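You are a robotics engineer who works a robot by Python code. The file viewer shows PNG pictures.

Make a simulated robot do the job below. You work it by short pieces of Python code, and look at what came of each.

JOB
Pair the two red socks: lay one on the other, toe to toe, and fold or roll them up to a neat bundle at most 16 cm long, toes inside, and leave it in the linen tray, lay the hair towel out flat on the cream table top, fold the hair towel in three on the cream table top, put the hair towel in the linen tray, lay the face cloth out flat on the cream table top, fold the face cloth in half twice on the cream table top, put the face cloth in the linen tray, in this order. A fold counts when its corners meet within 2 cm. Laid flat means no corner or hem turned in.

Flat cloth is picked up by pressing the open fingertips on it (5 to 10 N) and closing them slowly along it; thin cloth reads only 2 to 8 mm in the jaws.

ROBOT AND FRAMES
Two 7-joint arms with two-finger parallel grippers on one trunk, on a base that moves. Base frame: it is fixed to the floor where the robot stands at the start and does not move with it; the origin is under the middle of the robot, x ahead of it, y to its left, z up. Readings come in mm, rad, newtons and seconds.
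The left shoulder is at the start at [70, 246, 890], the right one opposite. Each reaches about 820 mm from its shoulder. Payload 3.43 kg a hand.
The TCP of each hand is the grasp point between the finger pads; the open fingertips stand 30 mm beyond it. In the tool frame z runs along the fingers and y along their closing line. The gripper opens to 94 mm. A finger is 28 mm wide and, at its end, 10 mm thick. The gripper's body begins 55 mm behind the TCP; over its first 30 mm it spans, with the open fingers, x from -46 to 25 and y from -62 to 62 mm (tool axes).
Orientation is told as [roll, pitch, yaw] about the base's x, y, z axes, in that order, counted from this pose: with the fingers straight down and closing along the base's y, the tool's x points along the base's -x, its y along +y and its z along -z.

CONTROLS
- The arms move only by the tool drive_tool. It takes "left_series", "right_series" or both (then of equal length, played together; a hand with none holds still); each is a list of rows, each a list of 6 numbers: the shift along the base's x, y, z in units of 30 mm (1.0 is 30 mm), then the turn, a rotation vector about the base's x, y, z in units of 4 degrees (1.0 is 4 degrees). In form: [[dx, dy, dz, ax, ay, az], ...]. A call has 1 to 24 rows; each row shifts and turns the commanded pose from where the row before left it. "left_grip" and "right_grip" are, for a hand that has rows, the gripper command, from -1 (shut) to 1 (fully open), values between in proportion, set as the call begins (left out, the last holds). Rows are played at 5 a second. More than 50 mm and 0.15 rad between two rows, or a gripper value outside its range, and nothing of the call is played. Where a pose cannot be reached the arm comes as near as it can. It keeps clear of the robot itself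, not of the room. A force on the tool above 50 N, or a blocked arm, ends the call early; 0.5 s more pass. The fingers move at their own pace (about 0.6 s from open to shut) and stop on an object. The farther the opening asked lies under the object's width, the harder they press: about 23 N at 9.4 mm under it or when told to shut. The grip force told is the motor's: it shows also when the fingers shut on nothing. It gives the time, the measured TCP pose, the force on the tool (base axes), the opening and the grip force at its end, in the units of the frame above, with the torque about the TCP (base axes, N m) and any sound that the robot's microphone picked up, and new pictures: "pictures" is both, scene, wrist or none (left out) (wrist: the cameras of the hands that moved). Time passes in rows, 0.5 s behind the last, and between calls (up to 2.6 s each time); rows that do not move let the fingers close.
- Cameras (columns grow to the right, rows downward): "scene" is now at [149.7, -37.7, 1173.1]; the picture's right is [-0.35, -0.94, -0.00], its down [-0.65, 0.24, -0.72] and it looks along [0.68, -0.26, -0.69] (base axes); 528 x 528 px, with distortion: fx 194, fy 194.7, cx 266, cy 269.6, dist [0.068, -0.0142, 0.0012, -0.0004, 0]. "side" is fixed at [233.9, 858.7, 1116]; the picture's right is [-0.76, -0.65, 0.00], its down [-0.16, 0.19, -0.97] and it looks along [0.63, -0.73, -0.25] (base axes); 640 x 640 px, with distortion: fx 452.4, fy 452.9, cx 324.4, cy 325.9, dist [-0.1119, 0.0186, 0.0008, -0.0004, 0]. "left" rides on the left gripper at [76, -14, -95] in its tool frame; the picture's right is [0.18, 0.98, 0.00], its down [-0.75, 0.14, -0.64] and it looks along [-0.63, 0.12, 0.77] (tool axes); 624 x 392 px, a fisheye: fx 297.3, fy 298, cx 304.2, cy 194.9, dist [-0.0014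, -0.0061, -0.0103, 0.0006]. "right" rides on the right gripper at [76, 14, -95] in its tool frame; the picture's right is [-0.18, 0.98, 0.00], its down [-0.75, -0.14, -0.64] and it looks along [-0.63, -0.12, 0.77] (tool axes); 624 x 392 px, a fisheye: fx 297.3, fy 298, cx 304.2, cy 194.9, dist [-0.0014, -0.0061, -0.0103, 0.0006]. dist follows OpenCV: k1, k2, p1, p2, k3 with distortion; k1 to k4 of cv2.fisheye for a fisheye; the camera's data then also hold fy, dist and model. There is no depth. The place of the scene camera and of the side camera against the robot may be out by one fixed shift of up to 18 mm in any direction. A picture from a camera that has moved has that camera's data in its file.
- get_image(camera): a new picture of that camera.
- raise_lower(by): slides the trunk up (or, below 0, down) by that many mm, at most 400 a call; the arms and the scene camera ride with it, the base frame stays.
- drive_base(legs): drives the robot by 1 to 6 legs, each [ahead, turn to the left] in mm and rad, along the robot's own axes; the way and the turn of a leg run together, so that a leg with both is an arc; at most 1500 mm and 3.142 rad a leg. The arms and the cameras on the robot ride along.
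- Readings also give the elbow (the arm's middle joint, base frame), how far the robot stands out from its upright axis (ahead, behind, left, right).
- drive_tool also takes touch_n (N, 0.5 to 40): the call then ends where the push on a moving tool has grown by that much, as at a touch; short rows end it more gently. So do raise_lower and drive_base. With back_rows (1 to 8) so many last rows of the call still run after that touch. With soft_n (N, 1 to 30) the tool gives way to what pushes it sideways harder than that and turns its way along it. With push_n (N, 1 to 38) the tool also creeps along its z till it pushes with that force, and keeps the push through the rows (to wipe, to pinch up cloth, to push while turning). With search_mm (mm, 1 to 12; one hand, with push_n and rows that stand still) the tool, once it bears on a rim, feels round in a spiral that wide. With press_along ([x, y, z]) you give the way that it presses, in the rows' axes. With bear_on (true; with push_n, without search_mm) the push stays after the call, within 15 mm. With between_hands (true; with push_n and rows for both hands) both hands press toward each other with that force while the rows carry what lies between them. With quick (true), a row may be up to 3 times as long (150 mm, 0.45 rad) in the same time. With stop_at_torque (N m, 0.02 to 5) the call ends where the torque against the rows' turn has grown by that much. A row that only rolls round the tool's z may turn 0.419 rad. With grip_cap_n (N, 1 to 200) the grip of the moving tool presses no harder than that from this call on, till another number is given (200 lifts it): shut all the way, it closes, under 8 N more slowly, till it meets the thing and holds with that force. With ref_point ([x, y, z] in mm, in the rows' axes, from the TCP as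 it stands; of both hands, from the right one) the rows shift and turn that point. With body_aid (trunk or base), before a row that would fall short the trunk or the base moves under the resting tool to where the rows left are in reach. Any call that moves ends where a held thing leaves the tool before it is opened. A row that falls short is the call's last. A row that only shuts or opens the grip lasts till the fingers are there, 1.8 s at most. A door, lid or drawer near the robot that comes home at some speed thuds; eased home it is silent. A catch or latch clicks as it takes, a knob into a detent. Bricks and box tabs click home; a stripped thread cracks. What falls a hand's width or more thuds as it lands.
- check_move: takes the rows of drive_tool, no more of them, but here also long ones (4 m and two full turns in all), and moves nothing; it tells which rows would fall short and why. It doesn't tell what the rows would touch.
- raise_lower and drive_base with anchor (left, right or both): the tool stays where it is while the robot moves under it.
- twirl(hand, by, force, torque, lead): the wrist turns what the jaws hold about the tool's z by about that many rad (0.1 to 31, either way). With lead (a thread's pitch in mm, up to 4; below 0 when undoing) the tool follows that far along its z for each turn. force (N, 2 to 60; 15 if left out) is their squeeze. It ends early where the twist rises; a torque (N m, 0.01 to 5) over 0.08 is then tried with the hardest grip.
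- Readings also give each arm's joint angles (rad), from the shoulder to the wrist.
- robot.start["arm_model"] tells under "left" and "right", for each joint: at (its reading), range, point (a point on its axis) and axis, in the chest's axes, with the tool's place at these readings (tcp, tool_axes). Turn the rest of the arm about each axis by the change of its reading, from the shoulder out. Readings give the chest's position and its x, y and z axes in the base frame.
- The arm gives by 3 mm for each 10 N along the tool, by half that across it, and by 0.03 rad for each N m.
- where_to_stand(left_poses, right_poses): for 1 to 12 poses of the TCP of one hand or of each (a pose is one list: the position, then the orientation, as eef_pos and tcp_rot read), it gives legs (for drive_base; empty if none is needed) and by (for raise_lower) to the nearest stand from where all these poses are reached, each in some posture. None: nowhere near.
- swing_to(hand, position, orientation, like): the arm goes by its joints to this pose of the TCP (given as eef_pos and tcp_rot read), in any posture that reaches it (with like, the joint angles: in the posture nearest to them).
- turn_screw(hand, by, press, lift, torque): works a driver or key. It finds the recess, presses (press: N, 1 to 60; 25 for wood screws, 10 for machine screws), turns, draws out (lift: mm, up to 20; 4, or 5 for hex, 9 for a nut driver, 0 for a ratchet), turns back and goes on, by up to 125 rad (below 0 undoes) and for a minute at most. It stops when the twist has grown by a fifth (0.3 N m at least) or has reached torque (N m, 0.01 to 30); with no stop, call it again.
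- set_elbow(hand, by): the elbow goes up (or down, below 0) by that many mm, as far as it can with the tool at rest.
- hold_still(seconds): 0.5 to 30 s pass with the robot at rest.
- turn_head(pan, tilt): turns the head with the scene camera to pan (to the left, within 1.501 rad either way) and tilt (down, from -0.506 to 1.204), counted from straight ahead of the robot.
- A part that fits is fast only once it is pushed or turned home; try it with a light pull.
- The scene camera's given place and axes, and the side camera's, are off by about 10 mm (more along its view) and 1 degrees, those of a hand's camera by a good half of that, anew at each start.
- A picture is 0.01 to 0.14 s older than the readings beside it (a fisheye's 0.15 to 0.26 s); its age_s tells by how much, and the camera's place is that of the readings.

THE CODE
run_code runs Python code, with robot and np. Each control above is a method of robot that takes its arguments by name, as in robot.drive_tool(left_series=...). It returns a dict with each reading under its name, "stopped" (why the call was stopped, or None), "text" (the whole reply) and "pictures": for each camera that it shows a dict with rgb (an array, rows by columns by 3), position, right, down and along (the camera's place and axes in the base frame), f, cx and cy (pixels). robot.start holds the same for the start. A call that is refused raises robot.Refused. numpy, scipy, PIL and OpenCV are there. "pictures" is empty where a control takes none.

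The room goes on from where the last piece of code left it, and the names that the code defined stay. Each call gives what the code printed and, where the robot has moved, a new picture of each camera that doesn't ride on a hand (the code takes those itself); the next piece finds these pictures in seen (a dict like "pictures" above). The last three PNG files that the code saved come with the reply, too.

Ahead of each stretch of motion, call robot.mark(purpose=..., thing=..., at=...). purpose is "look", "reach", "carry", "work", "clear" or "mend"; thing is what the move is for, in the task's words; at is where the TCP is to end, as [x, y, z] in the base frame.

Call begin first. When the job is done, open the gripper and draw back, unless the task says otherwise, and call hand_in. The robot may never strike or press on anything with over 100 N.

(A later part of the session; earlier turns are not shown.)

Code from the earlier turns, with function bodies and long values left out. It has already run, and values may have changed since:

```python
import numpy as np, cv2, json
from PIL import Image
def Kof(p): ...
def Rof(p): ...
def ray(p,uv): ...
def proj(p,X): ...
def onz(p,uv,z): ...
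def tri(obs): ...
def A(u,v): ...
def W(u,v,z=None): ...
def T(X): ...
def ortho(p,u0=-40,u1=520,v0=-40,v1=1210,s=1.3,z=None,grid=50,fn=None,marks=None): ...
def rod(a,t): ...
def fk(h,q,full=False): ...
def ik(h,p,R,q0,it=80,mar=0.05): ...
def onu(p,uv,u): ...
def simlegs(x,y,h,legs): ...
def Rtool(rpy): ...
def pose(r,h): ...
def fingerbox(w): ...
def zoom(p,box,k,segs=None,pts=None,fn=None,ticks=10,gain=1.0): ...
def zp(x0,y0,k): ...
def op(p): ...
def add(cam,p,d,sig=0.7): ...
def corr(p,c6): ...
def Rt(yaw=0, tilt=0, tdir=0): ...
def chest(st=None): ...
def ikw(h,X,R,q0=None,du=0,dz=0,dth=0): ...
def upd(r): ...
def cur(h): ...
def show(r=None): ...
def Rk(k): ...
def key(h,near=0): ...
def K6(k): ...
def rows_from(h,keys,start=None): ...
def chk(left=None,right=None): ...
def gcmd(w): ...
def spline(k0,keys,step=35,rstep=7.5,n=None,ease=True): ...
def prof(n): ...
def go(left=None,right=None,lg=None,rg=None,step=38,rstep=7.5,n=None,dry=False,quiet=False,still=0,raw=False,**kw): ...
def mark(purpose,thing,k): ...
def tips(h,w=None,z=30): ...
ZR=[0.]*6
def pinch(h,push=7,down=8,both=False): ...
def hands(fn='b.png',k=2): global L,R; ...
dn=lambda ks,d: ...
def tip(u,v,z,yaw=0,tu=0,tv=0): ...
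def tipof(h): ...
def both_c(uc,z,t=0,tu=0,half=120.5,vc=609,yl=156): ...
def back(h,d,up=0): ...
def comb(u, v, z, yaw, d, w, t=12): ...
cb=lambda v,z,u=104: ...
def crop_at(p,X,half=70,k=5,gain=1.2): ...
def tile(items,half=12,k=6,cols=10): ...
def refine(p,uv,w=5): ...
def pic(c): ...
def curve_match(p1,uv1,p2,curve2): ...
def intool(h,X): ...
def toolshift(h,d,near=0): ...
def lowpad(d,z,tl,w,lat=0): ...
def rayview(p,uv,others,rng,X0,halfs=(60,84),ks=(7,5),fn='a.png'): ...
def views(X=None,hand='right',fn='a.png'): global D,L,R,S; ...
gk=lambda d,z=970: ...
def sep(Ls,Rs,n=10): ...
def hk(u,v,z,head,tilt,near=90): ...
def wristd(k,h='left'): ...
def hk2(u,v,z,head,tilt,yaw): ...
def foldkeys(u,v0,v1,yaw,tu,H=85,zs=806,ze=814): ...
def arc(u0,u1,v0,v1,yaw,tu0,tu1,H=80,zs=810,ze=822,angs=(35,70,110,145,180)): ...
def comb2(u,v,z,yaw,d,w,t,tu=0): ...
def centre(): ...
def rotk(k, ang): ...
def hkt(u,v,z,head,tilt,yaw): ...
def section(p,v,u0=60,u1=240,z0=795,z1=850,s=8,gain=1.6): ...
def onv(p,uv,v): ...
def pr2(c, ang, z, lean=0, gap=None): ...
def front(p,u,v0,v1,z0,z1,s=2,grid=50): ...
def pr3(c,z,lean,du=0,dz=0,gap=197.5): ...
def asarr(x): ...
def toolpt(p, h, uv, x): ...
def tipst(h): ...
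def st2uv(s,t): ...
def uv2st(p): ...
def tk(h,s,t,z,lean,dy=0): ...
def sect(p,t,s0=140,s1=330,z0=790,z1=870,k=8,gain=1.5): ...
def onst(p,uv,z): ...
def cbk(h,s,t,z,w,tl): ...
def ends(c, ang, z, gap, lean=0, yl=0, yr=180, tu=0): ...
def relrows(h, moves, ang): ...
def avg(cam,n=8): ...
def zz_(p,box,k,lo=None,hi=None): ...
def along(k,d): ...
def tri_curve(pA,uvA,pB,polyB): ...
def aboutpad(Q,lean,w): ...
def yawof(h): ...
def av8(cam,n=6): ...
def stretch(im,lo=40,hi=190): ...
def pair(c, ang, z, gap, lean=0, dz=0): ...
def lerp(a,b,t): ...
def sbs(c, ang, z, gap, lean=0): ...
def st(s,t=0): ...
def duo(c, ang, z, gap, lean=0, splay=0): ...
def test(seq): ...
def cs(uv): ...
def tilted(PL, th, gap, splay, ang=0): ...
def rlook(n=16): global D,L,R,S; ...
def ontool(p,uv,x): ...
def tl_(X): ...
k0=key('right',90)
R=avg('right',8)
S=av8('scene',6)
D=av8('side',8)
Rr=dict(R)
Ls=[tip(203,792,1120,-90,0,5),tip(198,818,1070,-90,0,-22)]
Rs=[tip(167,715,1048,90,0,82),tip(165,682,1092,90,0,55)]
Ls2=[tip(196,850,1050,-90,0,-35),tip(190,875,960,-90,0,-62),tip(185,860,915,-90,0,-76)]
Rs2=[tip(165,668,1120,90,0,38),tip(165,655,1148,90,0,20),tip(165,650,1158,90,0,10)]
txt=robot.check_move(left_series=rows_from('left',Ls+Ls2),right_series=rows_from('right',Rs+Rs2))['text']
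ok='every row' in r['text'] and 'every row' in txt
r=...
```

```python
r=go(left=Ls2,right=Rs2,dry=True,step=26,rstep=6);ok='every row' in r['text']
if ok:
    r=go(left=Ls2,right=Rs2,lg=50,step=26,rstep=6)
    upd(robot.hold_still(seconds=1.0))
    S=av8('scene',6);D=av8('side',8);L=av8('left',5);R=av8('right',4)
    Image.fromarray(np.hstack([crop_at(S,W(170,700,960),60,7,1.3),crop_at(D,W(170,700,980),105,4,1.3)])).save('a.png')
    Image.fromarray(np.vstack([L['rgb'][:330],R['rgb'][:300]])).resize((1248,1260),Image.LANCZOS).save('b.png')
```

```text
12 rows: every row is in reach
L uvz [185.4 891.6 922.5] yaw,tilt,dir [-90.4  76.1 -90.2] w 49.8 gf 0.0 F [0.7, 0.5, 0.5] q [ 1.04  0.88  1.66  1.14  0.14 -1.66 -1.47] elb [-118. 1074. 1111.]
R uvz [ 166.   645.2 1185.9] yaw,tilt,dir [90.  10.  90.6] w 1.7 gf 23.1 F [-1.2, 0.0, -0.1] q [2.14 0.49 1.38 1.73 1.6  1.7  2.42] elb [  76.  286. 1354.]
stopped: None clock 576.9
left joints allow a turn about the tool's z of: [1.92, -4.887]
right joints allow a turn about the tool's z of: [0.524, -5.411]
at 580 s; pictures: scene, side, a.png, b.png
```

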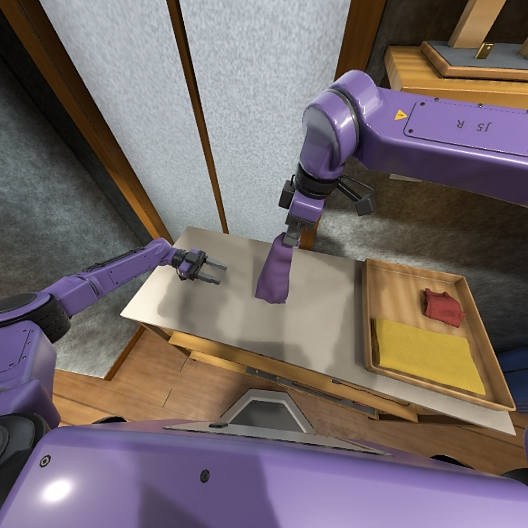

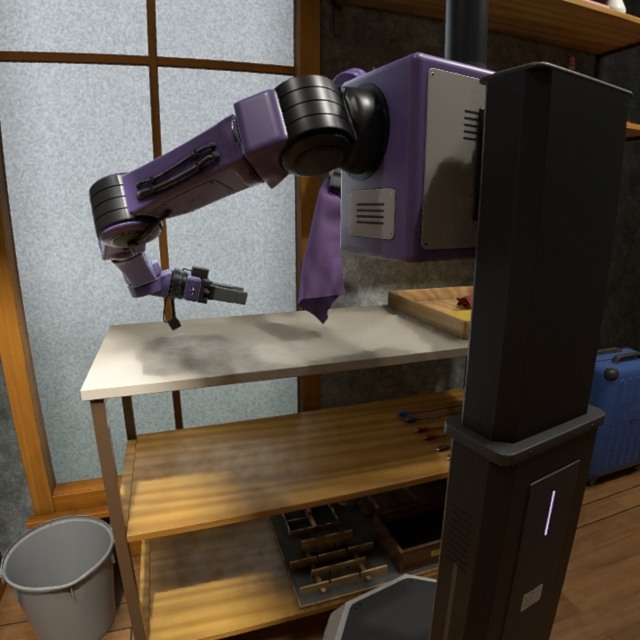

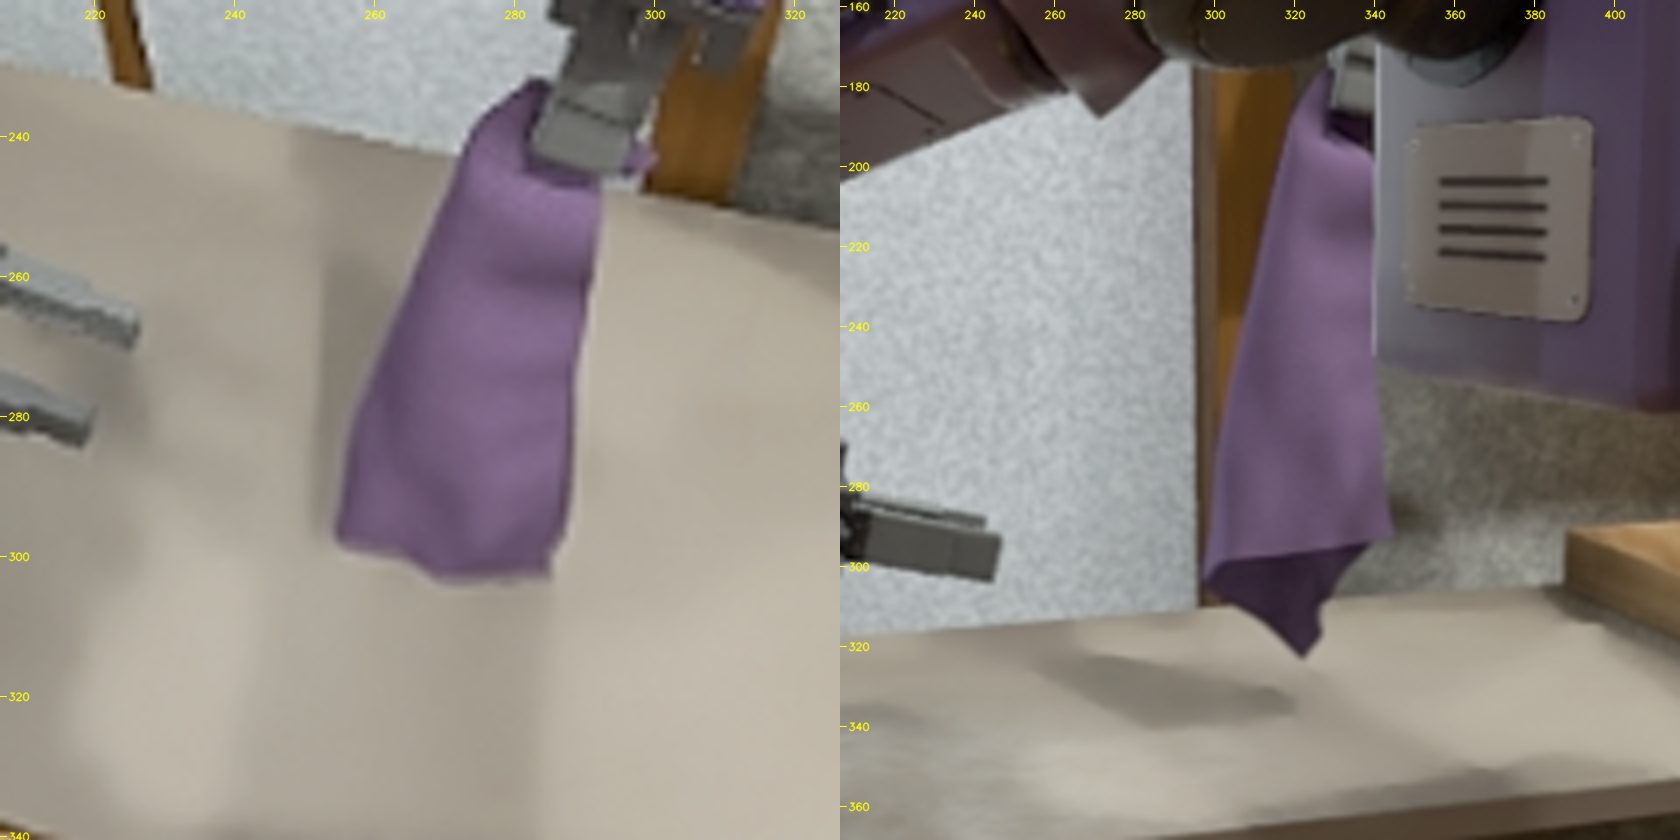

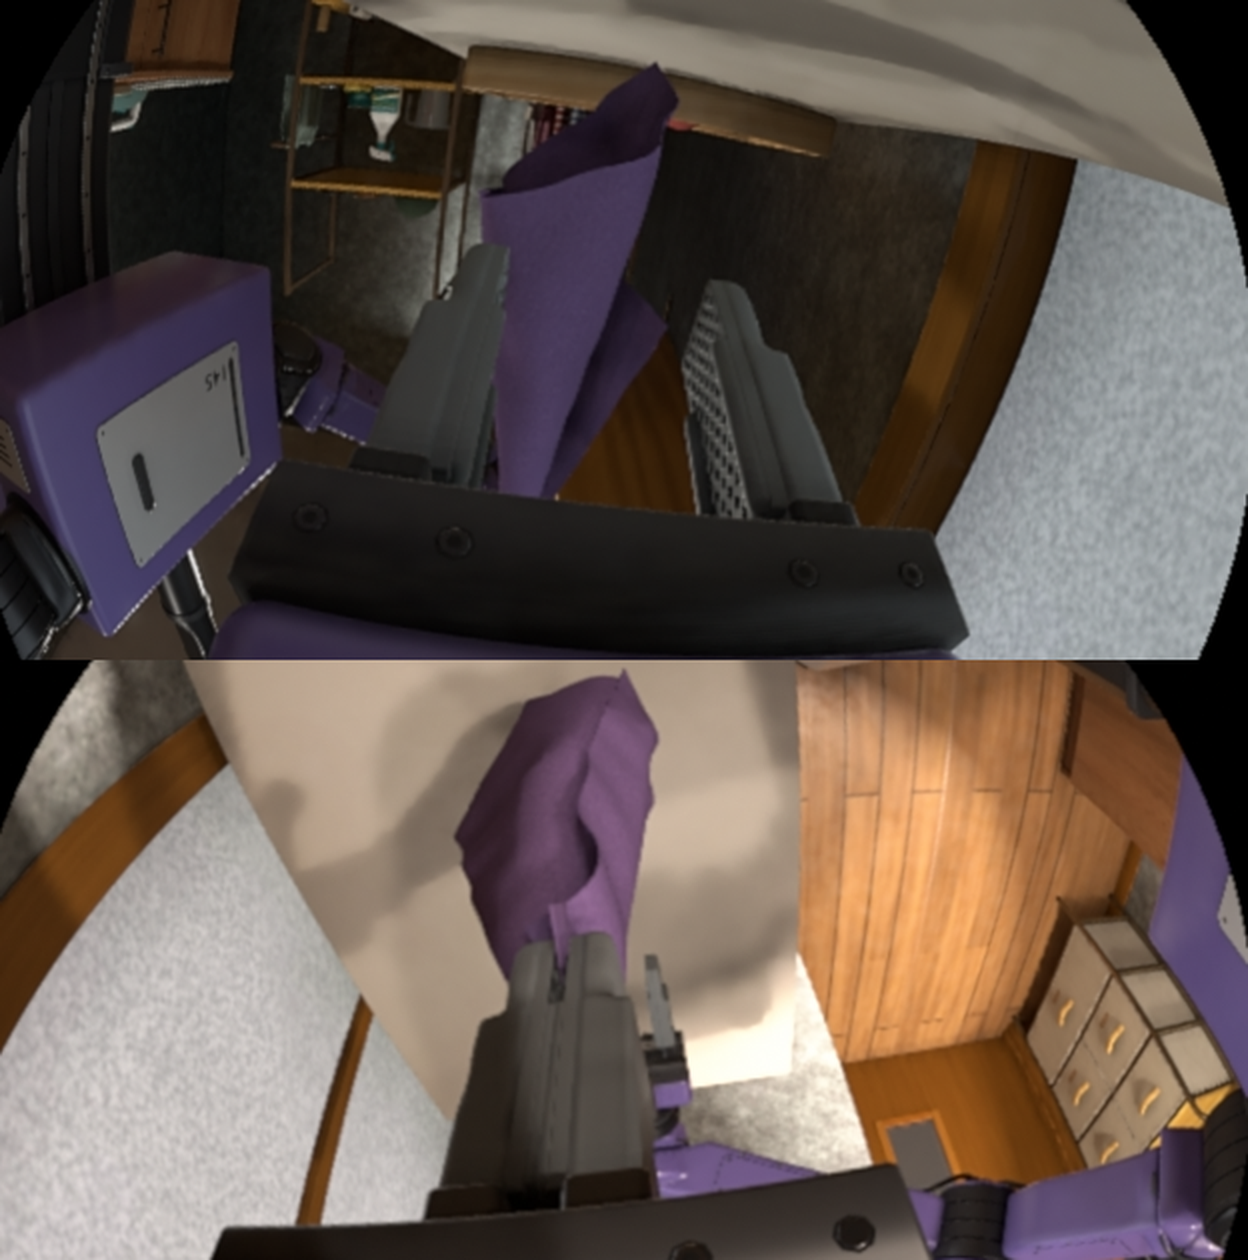

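```python
S=av8('scene',4);D=av8('side',4);L=av8('left',4);R=av8('right',4)
Image.fromarray(np.hstack([stretch(zoom(L,(220,20,370,260),5),5,140),stretch(zoom(R,(200,0,350,240),5),20,190)])).save('a.png')
for nm,o in [('far corner',[(L,(333,164)),(R,(228,88))]),('near corner',[(D,(344.5,293)),(R,(312,5)),(S,(285,303))]),('bottom',[(D,(322,322.5)),(L,(328,31.5))]),('left lobe',[(D,(297,304)),(S,(254.5,297.5))])]:
    X,e=tri(o);print(nm,T(X).round(0),np.round(e,1),[proj(p_,X).round()[0] for p_ in (S,D,L,R)])
```

```text
far corner [242. 691. 976.] [1.9 2. ] [array([276., 261.]), array([308., 263.]), array([334., 165.]), array([229.,  87.])]
near corner [136. 634. 915.] [0.3 1.7 0.5] [array([285., 303.]), array([344., 293.]), array([255.,  92.]), array([313.,   3.])]
bottom [209. 665. 829.] [0.2 0.5] [array([279., 294.]), array([322., 323.]), array([328.,  32.]), array([263.,  20.])]
left lobe [142. 741. 893.] [2.7 1.9] [array([253., 296.]), array([300., 305.]), array([251.,  83.]), array([321.,  74.])]
at 580 s; pictures: a.png
```

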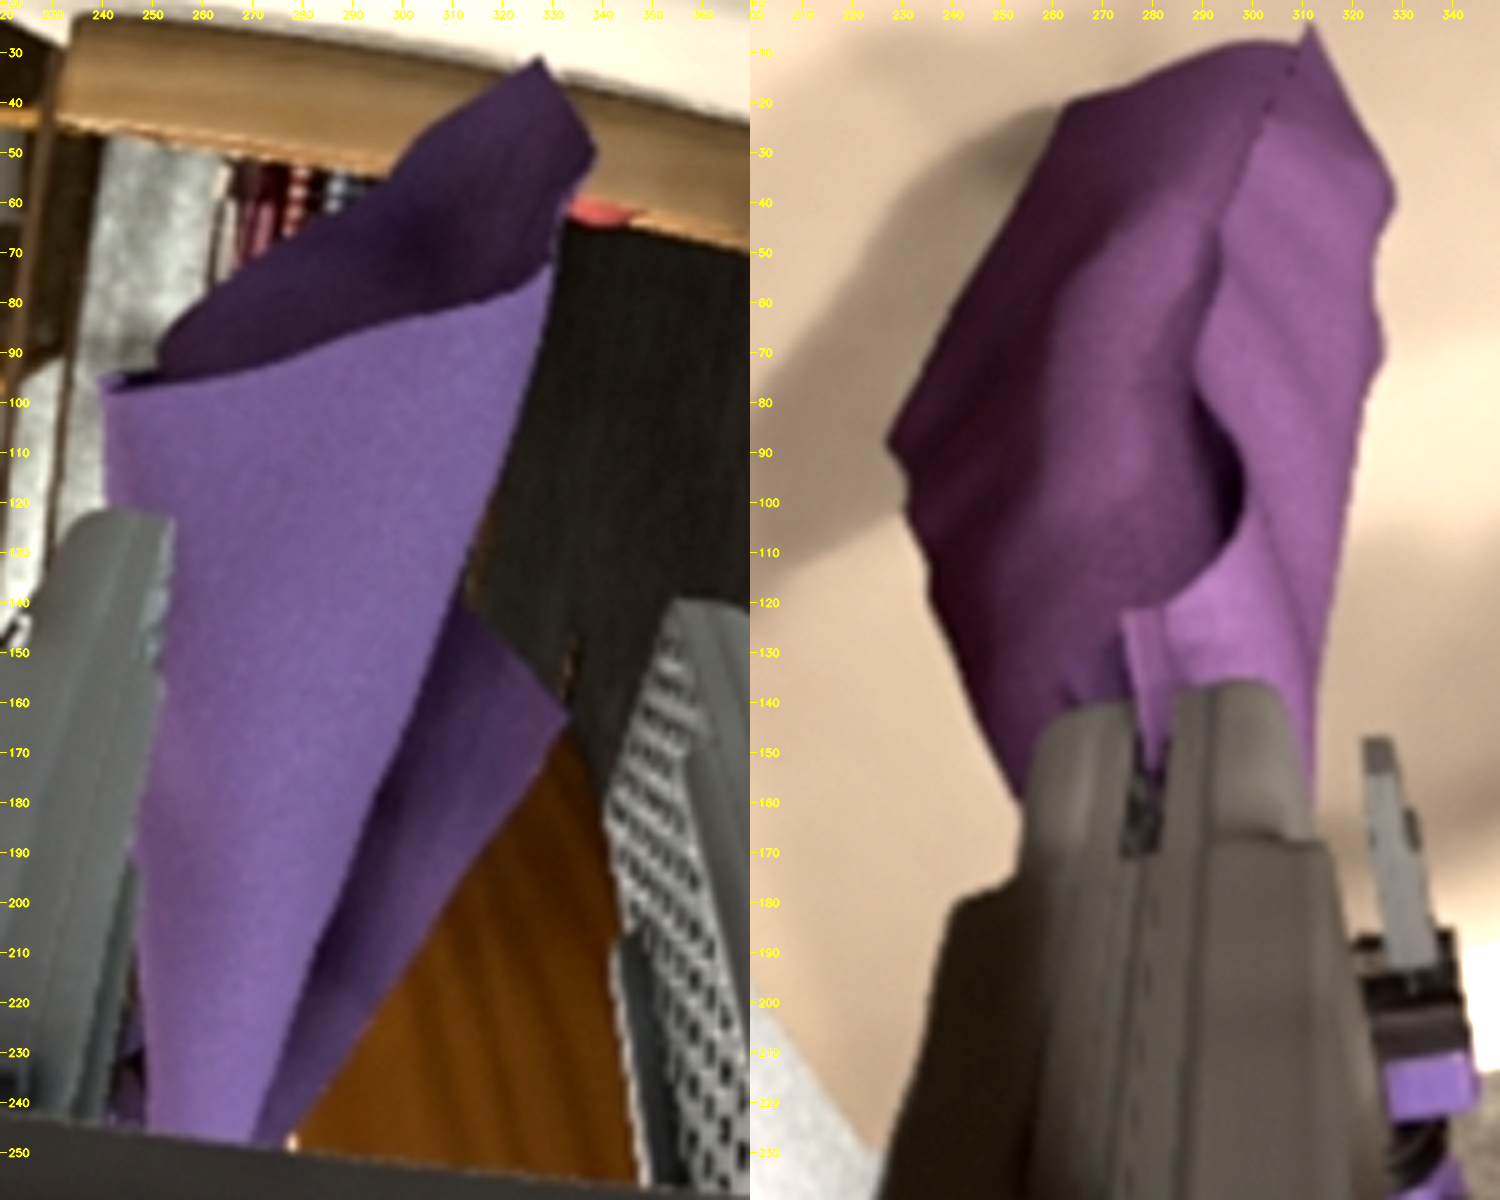

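```python
Rs=[tip(165,650,1158,145,0,10)];Ls=[tip(180,825,975,-90,0,-73),tip(177,790,1010,-90,0,-70)]
r=go(left=Ls,right=Rs,dry=True,step=22,rstep=5);ok='every row' in r['text']
if ok:
    mark('mend','face cloth',Ls[-1])
    r=go(left=Ls,right=Rs,lg=36,step=22,rstep=5)
    upd(robot.hold_still(seconds=1.0))
    S=av8('scene',4);D=av8('side',4);L=av8('left',4);R=av8('right',4)
    Image.fromarray(np.hstack([stretch(zoom(L,(200,0,400,260),4),5,140),stretch(zoom(R,(180,0,380,260),4),20,190)])).save('a.png')
    Image.fromarray(np.hstack([crop_at(S,W(170,720,980),52,8,1.3),crop_at(D,W(170,720,980),84,5,1.3)])).save('b.png')
```

```text
14 rows: every row is in reach
L uvz [ 176.1  818.9 1020.2] yaw,tilt,dir [-90.1  69.7 -90.2] w 36.1 gf 0.1 F [0.6, 0.4, 0.7] q [ 1.26  1.02  1.62  1.6  -0.09 -1.32 -1.26] elb [-135. 1098. 1158.]
R uvz [ 164.2  644.3 1188.6] yaw,tilt,dir [144.9  10.3  88.8] w 1.7 gf 22.8 F [-0.2, -0.5, 0.1] q [2.14 0.5  1.39 1.74 1.59 1.7  1.47] elb [  74.  287. 1356.]
stopped: None clock 583.6
left joints allow a turn about the tool's z of: [2.094, -4.887]
right joints allow a turn about the tool's z of: [1.396, -4.363]
Traceback (most recent call last):
  File "code250", line 9, in <module>
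    Image.fromarray(np.hstack([crop_at(S,W(170,720,980),52,8,1.3),crop_at(D,W(170,720,980),84,5,1.3)])).save('b.png')
                    ~~~~~~~~~^^^^^^^^^^^^^^^^^^^^^^^^^^^^^^^^^^^^^^^^^^^^^^^^^^^^^^^^^^^^^^^^^^^^^^^^^
ValueError: all the input array dimensions except for the concatenation axis must match exactly, but along dimension 0, the array at index 0 has size 832 and the array at index 1 has size 840
at 585 s; pictures: scene, side, a.png
```

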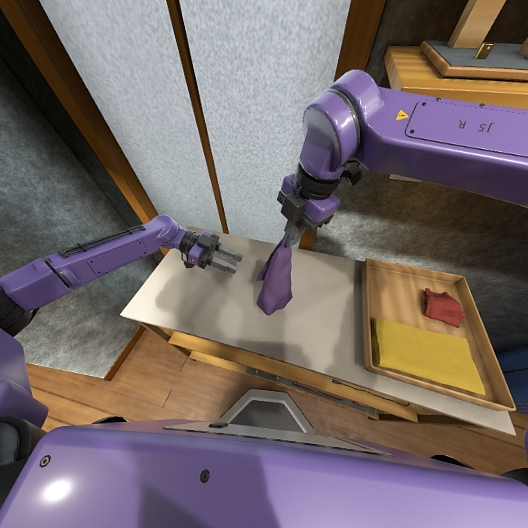

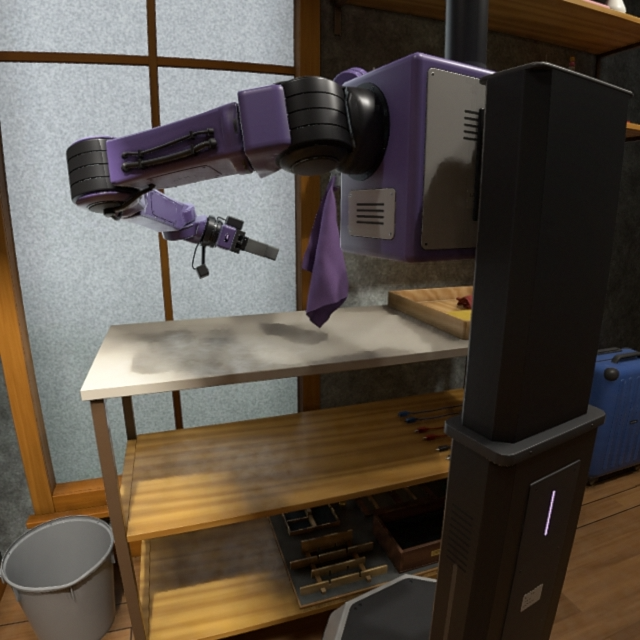

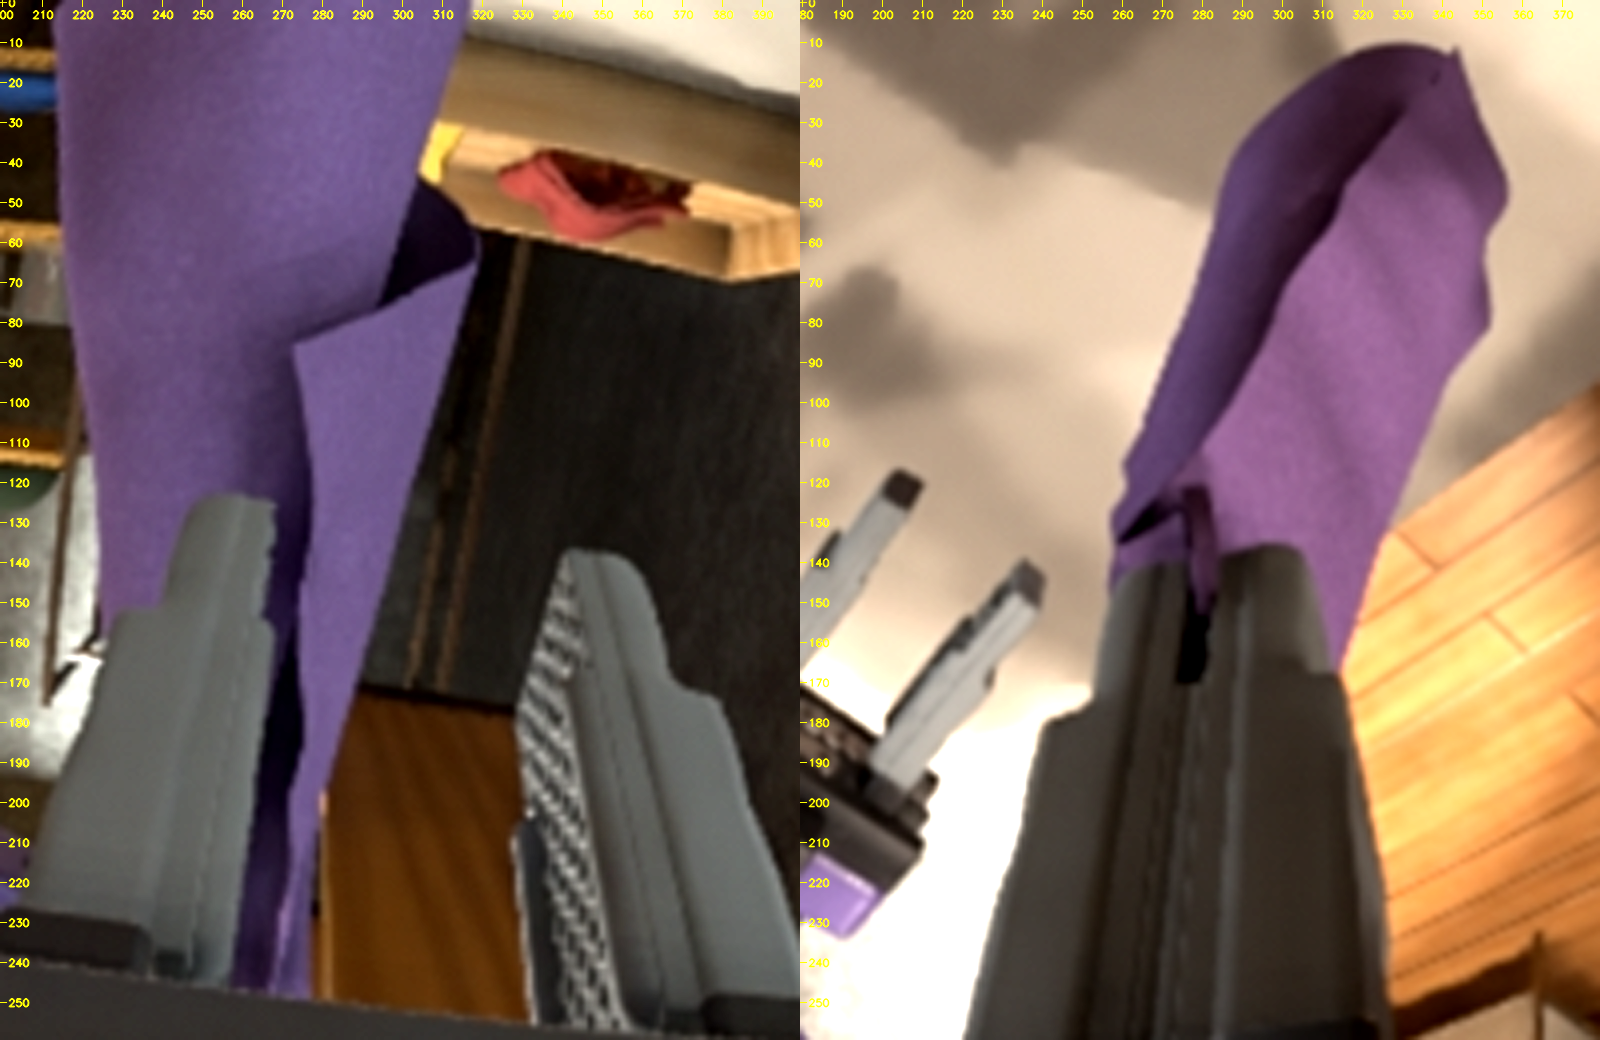

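```python
S=av8('scene',8);D=av8('side',8);L=av8('left',4)
Image.fromarray(np.hstack([stretch(zoom(S,(245,230,305,320),10,ticks=5),40,190),stretch(zoom(D,(285,200,360,300),9,ticks=5),20,170)])).save('b.png')
P_,Rm=cur('left')
X,e=tri([(L,(273,85.5)),(D,(302,270.5)),(S,(256.5,280.5))]);print(T(X).round(),tl_(X),np.round(e,1))
```

```text
[155. 730. 973.] [ 14.  -20.7  99.3] [3.8 1.3 0.3]
at 585 s; pictures: b.png
```

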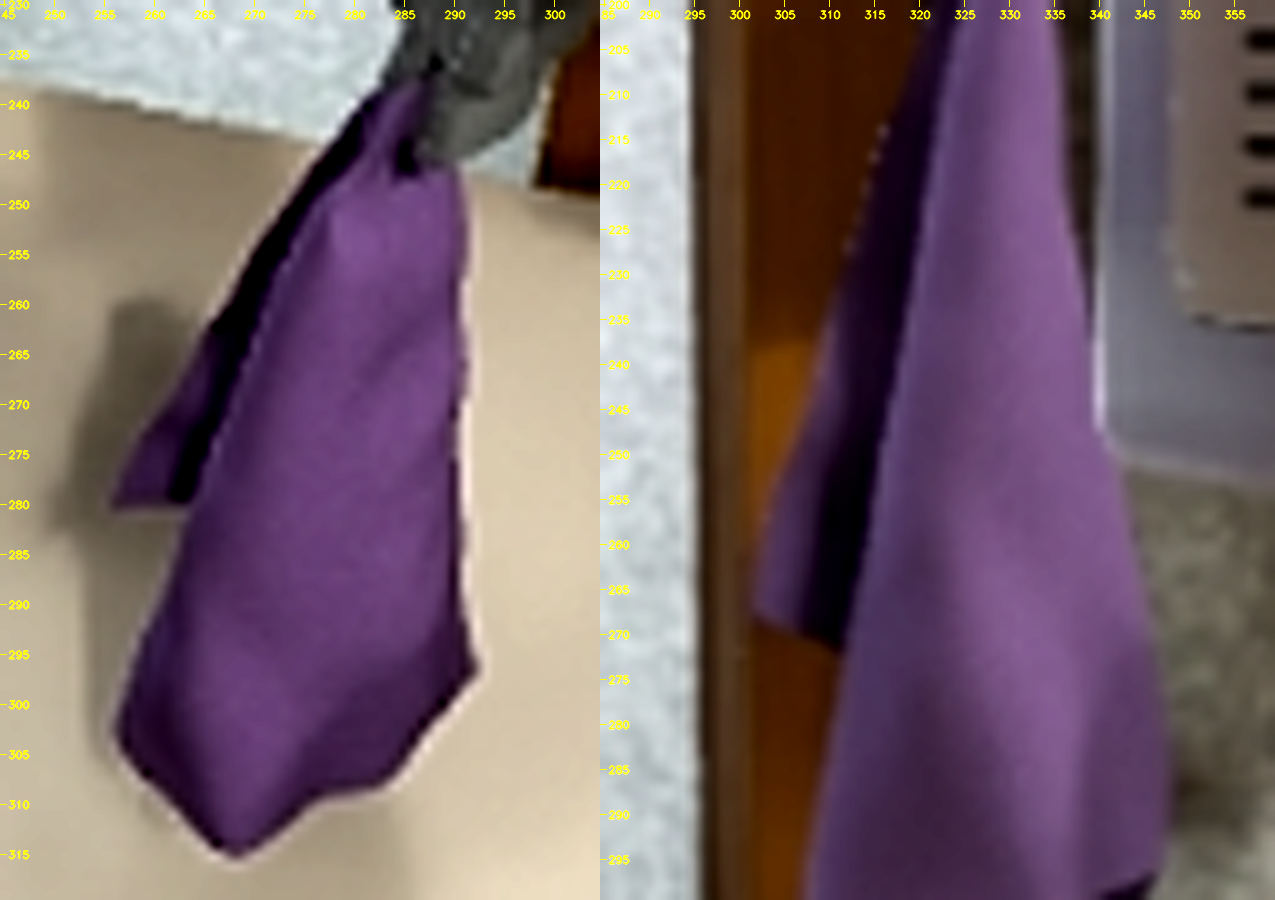

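```python
Xc,e=tri([(L,(273,85.5)),(D,(301.3,267.8)),(S,(255.7,280.3))]);print(T(Xc).round(1),tl_(Xc),np.round(e,1))
Lh=[(273,85.5),(276,110),(277,125),(275,150),(273,170),(273,190),(271,215),(268,240)]
for dq in ((303.3,258),(305.5,250),(309,238),(313,225)):
    o=tri_curve(D,dq,L,Lh);print(dq,[np.round(T(x),0) if np.size(x)==3 else np.round(x,1) for x in (o if isinstance(o,tuple) else (o,))])
Lb=[(273,85.5),(293,77),(310,67),(318,63)]
for dq in ((305,269.8),(311,272)):
    o=tri_curve(D,dq,L,Lb);print('bottom',dq,[np.round(T(x),0) if np.size(x)==3 else np.round(x,1) for x in (o if isinstance(o,tuple) else (o,))])
o=tri_curve(S,(262.5,280.3),L,Lb);print('bottom S',[np.round(T(x),0) if np.size(x)==3 else np.round(x,1) for x in (o if isinstance(o,tuple) else (o,))])
```

```text
[154.9 732.2 975.7] [ 11.9 -21.2  96.6] [0.5 0.2 0.1]
(303.3, 258) [array([-841.,  856.,  997.]), np.float64(0.2), array([276.4, 116.6])]
(305.5, 250) [array([-836.,  852., 1015.]), np.float64(0.1), array([275.8, 140.1])]
(309, 238) [array([-830.,  845., 1042.]), np.float64(0.1), array([273. , 170.9])]
(313, 225) [array([-822.,  838., 1071.]), np.float64(0.2), array([272.2, 200.4])]
bottom (305, 269.8) [array([-837.,  854.,  970.]), np.float64(0.1), array([286.,  80.])]
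bottom (311, 272) [array([-821.,  843.,  963.]), np.float64(0.1), array([298.3,  73.9])]
bottom S [array([-833.,  848.,  969.]), np.float64(0.0), array([286.6,  79.7])]
at 585 s; pictures: none, as the robot has not moved
```

```python
for dq in ((303.3,258),(305.5,250),(309,238)): print('hem',tri_curve(D,dq,L,Lh)[0].round(1))
for dq in ((305,269.8),(308,271),(311,272)): print('bottom',tri_curve(D,dq,L,Lb)[0].round(1))
print('bottom S',tri_curve(S,(262.5,280.3),L,Lb)[0].round(1))
```

```text
hem [161.  725.4 997.3]
hem [ 163.2  719.4 1015.3]
hem [ 164.8  710.4 1041.9]
bottom [163.4 721.  969.9]
bottom [168.8 712.2 966. ]
bottom [172.2 703.9 962.9]
bottom S [163.9 713.7 969.3]
at 585 s; pictures: none, as the robot has not moved
```

```python
kg=tip(168,707.5,985.5,-68,26.2,-64.9);kp=along(kg,-40)
r=go(left=[kp,kg],dry=True,step=14,rstep=5);ok='every row' in r['text']
def llook():
    global L,S,D
    L=av8('left',6);S=av8('scene',6);D=av8('side',6)
    Image.fromarray(stretch(zoom(L,(210,40,400,230),6),5,140)).save('a.png')
    Image.fromarray(np.hstack([stretch(zoom(S,(230,245,290,305),13,ticks=5),40,190),stretch(zoom(D,(275,235,335,295),13,ticks=5),20,170)])).save('b.png')
if ok:
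    mark('mend','face cloth',kg)
    r=go(left=[kp,kg],lg=24,step=14,rstep=5);llook()
```

```text
12 rows: every row is in reach
L uvz [157.8 733.2 995.4] yaw,tilt,dir [-67.9  69.8 -68. ] w 23.9 gf 0.0 F [0.3, 0.1, 0.9] q [ 1.18  1.09  1.56  2.01 -0.54 -0.46 -1.24] elb [-158. 1109. 1152.]
R uvz [ 165.   644.6 1187.9] yaw,tilt,dir [144.9  10.2  89.2] w 1.7 gf 23.0 F [-1.2, 0.7, -0.6] q [2.14 0.5  1.39 1.74 1.59 1.7  1.47] elb [  73.  287. 1354.]
stopped: None clock 587.6
left joints allow a turn about the tool's z of: [2.269, -5.585]
at 588 s; pictures: scene, side, a.png, b.png
```

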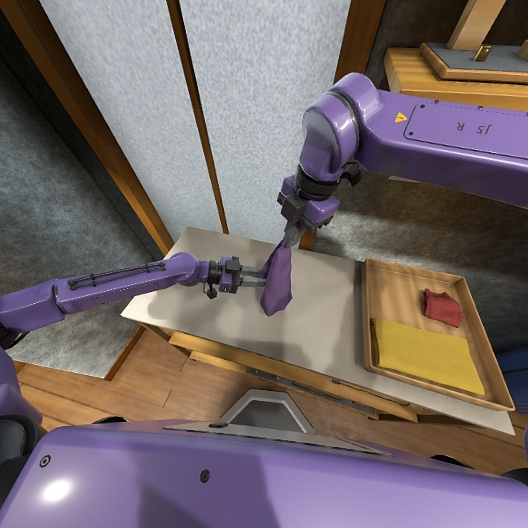

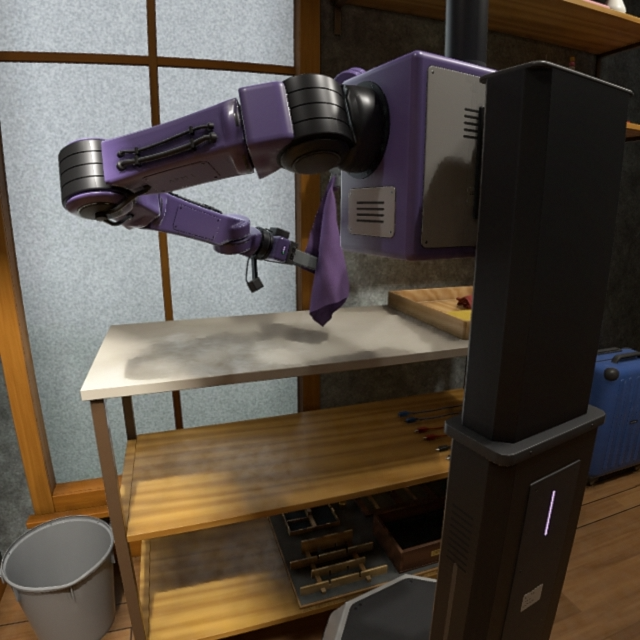

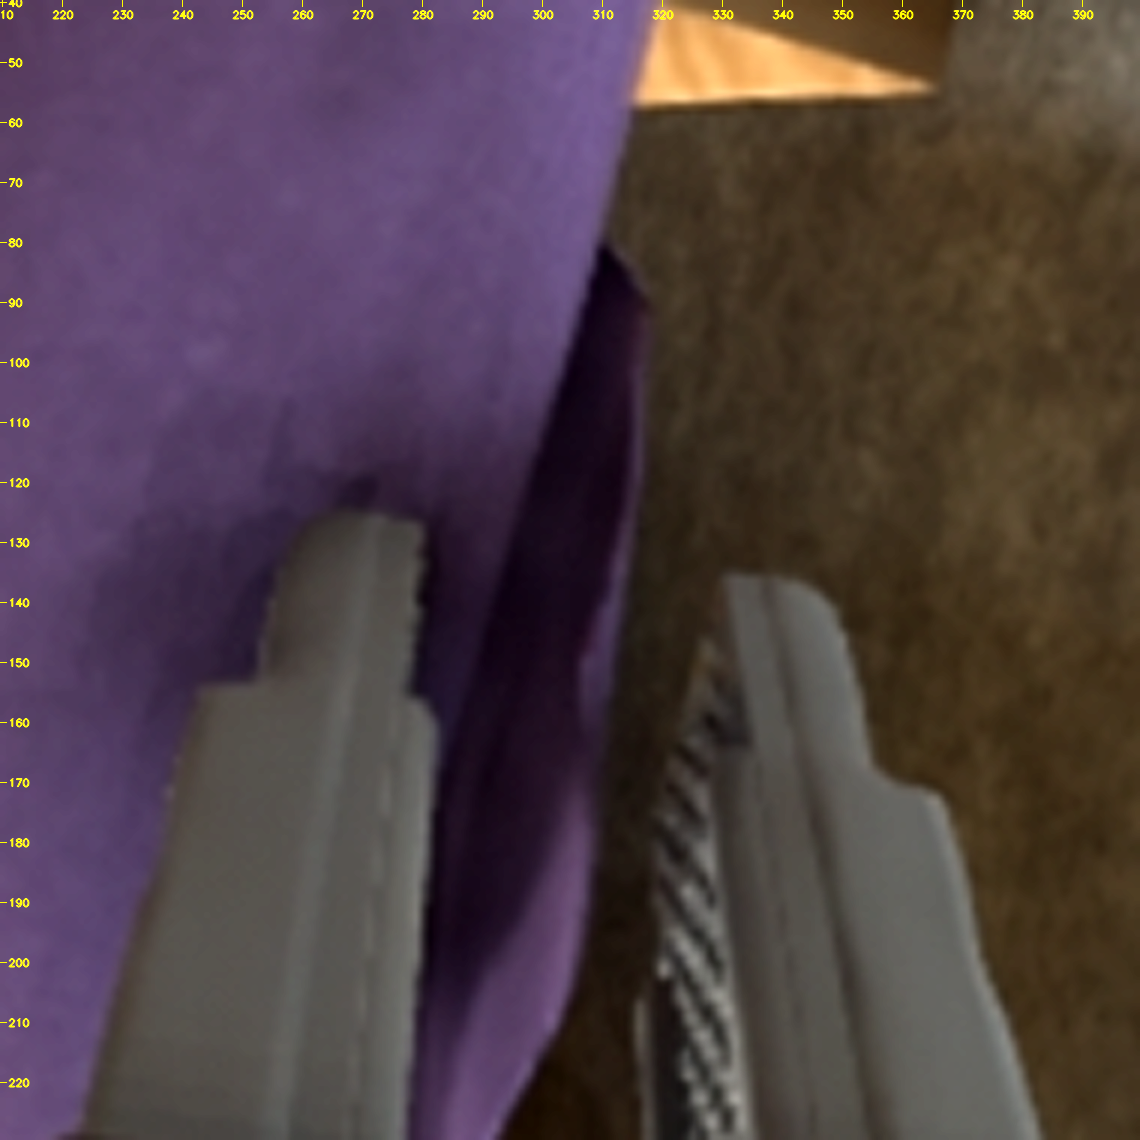

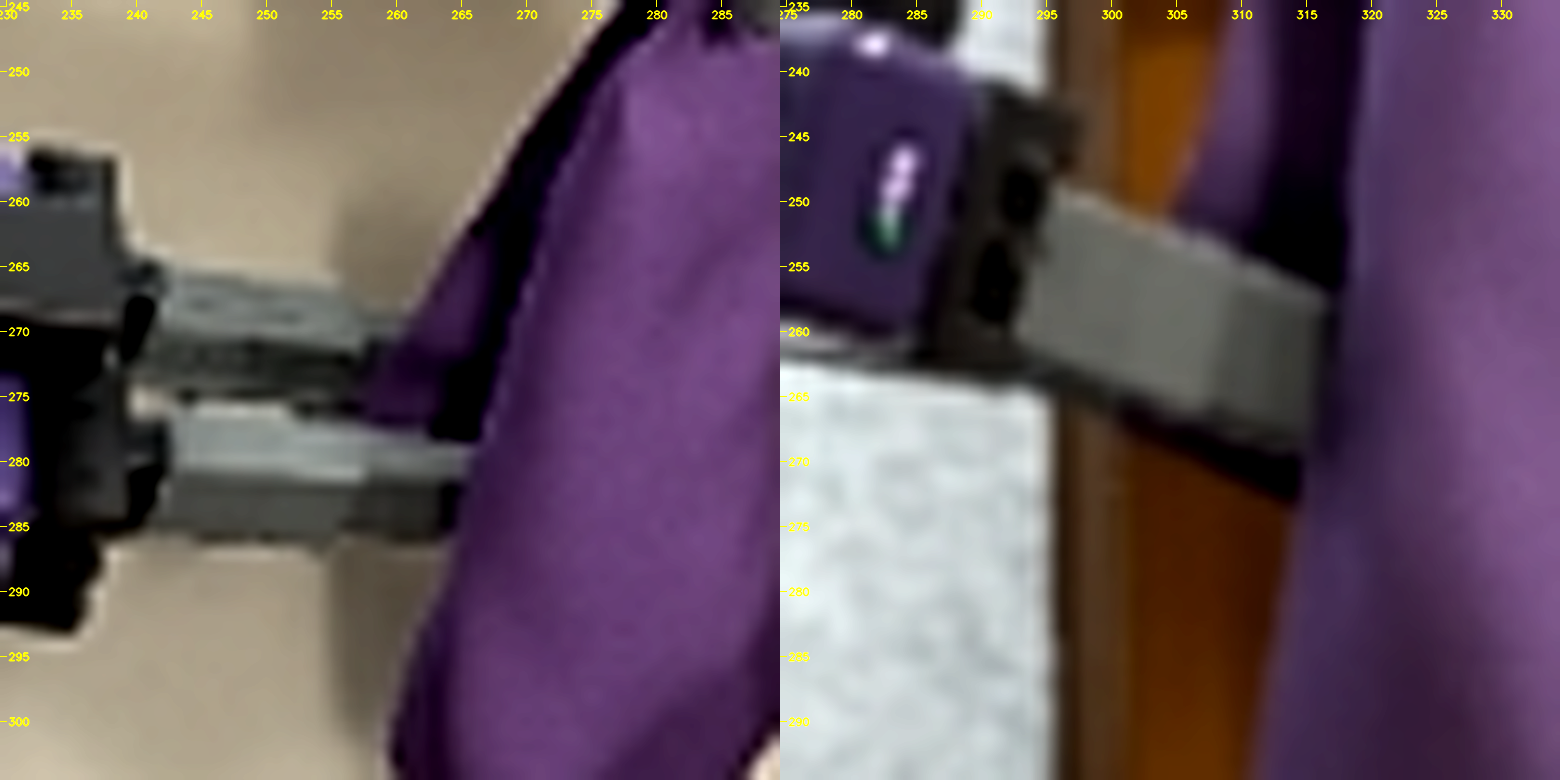

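```python
import inspect
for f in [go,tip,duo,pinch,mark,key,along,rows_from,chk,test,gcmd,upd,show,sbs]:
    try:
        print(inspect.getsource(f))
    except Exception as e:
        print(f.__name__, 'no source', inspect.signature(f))
print(key('left'),key('right'))
```

```text
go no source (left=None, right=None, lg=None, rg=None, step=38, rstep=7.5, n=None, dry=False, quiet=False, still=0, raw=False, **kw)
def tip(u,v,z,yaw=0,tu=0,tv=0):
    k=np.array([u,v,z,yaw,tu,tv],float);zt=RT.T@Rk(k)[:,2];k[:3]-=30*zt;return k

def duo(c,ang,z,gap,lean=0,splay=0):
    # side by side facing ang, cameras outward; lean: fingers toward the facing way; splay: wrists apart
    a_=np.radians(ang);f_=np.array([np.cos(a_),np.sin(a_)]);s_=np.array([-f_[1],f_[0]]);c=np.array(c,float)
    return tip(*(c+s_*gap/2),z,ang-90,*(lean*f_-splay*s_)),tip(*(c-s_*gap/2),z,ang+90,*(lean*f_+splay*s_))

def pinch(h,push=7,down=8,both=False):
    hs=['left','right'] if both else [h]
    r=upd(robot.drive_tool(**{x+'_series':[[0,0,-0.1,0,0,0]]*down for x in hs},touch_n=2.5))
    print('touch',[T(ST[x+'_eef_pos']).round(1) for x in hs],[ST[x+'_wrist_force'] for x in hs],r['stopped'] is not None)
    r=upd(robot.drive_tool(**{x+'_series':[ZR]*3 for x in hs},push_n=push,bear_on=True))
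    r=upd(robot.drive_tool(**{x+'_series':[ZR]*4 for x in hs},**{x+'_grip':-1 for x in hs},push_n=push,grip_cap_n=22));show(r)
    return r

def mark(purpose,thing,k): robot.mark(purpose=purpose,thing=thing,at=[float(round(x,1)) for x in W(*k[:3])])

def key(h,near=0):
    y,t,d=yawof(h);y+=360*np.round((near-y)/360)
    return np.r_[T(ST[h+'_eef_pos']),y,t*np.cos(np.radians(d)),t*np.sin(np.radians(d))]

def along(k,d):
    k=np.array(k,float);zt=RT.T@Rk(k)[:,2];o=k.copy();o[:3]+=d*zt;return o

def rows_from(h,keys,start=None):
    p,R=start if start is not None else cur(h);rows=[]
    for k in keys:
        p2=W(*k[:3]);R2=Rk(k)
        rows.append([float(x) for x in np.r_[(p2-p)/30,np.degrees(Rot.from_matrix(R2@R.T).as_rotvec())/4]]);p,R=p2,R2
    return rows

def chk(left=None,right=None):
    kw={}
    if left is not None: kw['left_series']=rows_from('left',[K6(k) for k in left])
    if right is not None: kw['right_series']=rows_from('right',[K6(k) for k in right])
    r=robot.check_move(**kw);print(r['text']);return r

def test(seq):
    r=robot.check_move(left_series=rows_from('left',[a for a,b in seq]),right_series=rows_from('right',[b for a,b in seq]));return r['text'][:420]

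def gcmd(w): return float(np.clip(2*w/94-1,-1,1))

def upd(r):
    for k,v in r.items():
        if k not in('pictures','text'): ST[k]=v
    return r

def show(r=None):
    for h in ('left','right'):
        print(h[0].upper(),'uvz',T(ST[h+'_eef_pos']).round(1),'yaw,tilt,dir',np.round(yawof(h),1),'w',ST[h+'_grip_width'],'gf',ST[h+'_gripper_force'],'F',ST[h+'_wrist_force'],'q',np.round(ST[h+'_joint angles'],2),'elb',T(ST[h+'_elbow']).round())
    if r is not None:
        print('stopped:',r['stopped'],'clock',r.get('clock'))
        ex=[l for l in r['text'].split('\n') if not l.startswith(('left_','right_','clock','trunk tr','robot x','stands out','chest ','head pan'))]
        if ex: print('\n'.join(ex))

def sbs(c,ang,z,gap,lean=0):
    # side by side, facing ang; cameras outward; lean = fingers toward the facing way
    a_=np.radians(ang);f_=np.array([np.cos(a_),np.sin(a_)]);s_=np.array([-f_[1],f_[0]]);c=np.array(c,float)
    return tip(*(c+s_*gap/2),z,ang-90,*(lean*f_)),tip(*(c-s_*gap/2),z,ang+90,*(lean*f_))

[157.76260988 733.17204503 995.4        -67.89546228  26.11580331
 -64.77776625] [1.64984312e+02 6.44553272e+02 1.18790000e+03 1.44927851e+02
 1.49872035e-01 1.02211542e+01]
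at 588 s; pictures: none, as the robot has not moved
```

```python
kl=key('left',-68)
mark('mend','face cloth',kl)
r=upd(robot.drive_tool(left_series=[ZR]*3,left_grip=-1,grip_cap_n=200));show(r)
from PIL import Image
a=robot.get_image(camera='left');b=robot.get_image(camera='right')
print(a.keys() if isinstance(a,dict) else type(a))
hands('h.png')
```

```text
L uvz [158.  732.8 995.3] yaw,tilt,dir [-67.9  69.8 -68. ] w 1.6 gf 23.3 F [0.1, 0.2, -0.7] q [ 1.18  1.09  1.56  2.01 -0.54 -0.46 -1.24] elb [-156. 1108. 1155.]
R uvz [ 165.   644.6 1187.9] yaw,tilt,dir [144.9  10.2  89.2] w 1.7 gf 23.0 F [-0.2, -0.2, -0.4] q [2.14 0.5  1.39 1.74 1.59 1.7  1.47] elb [  73.  287. 1354.]
stopped: None clock 589.2
left joints allow a turn about the tool's z of: [2.269, -5.585]
dict_keys(['stopped', 'text', 'taken', 'pictures'])
at 589 s; pictures: scene, side, h.png
```

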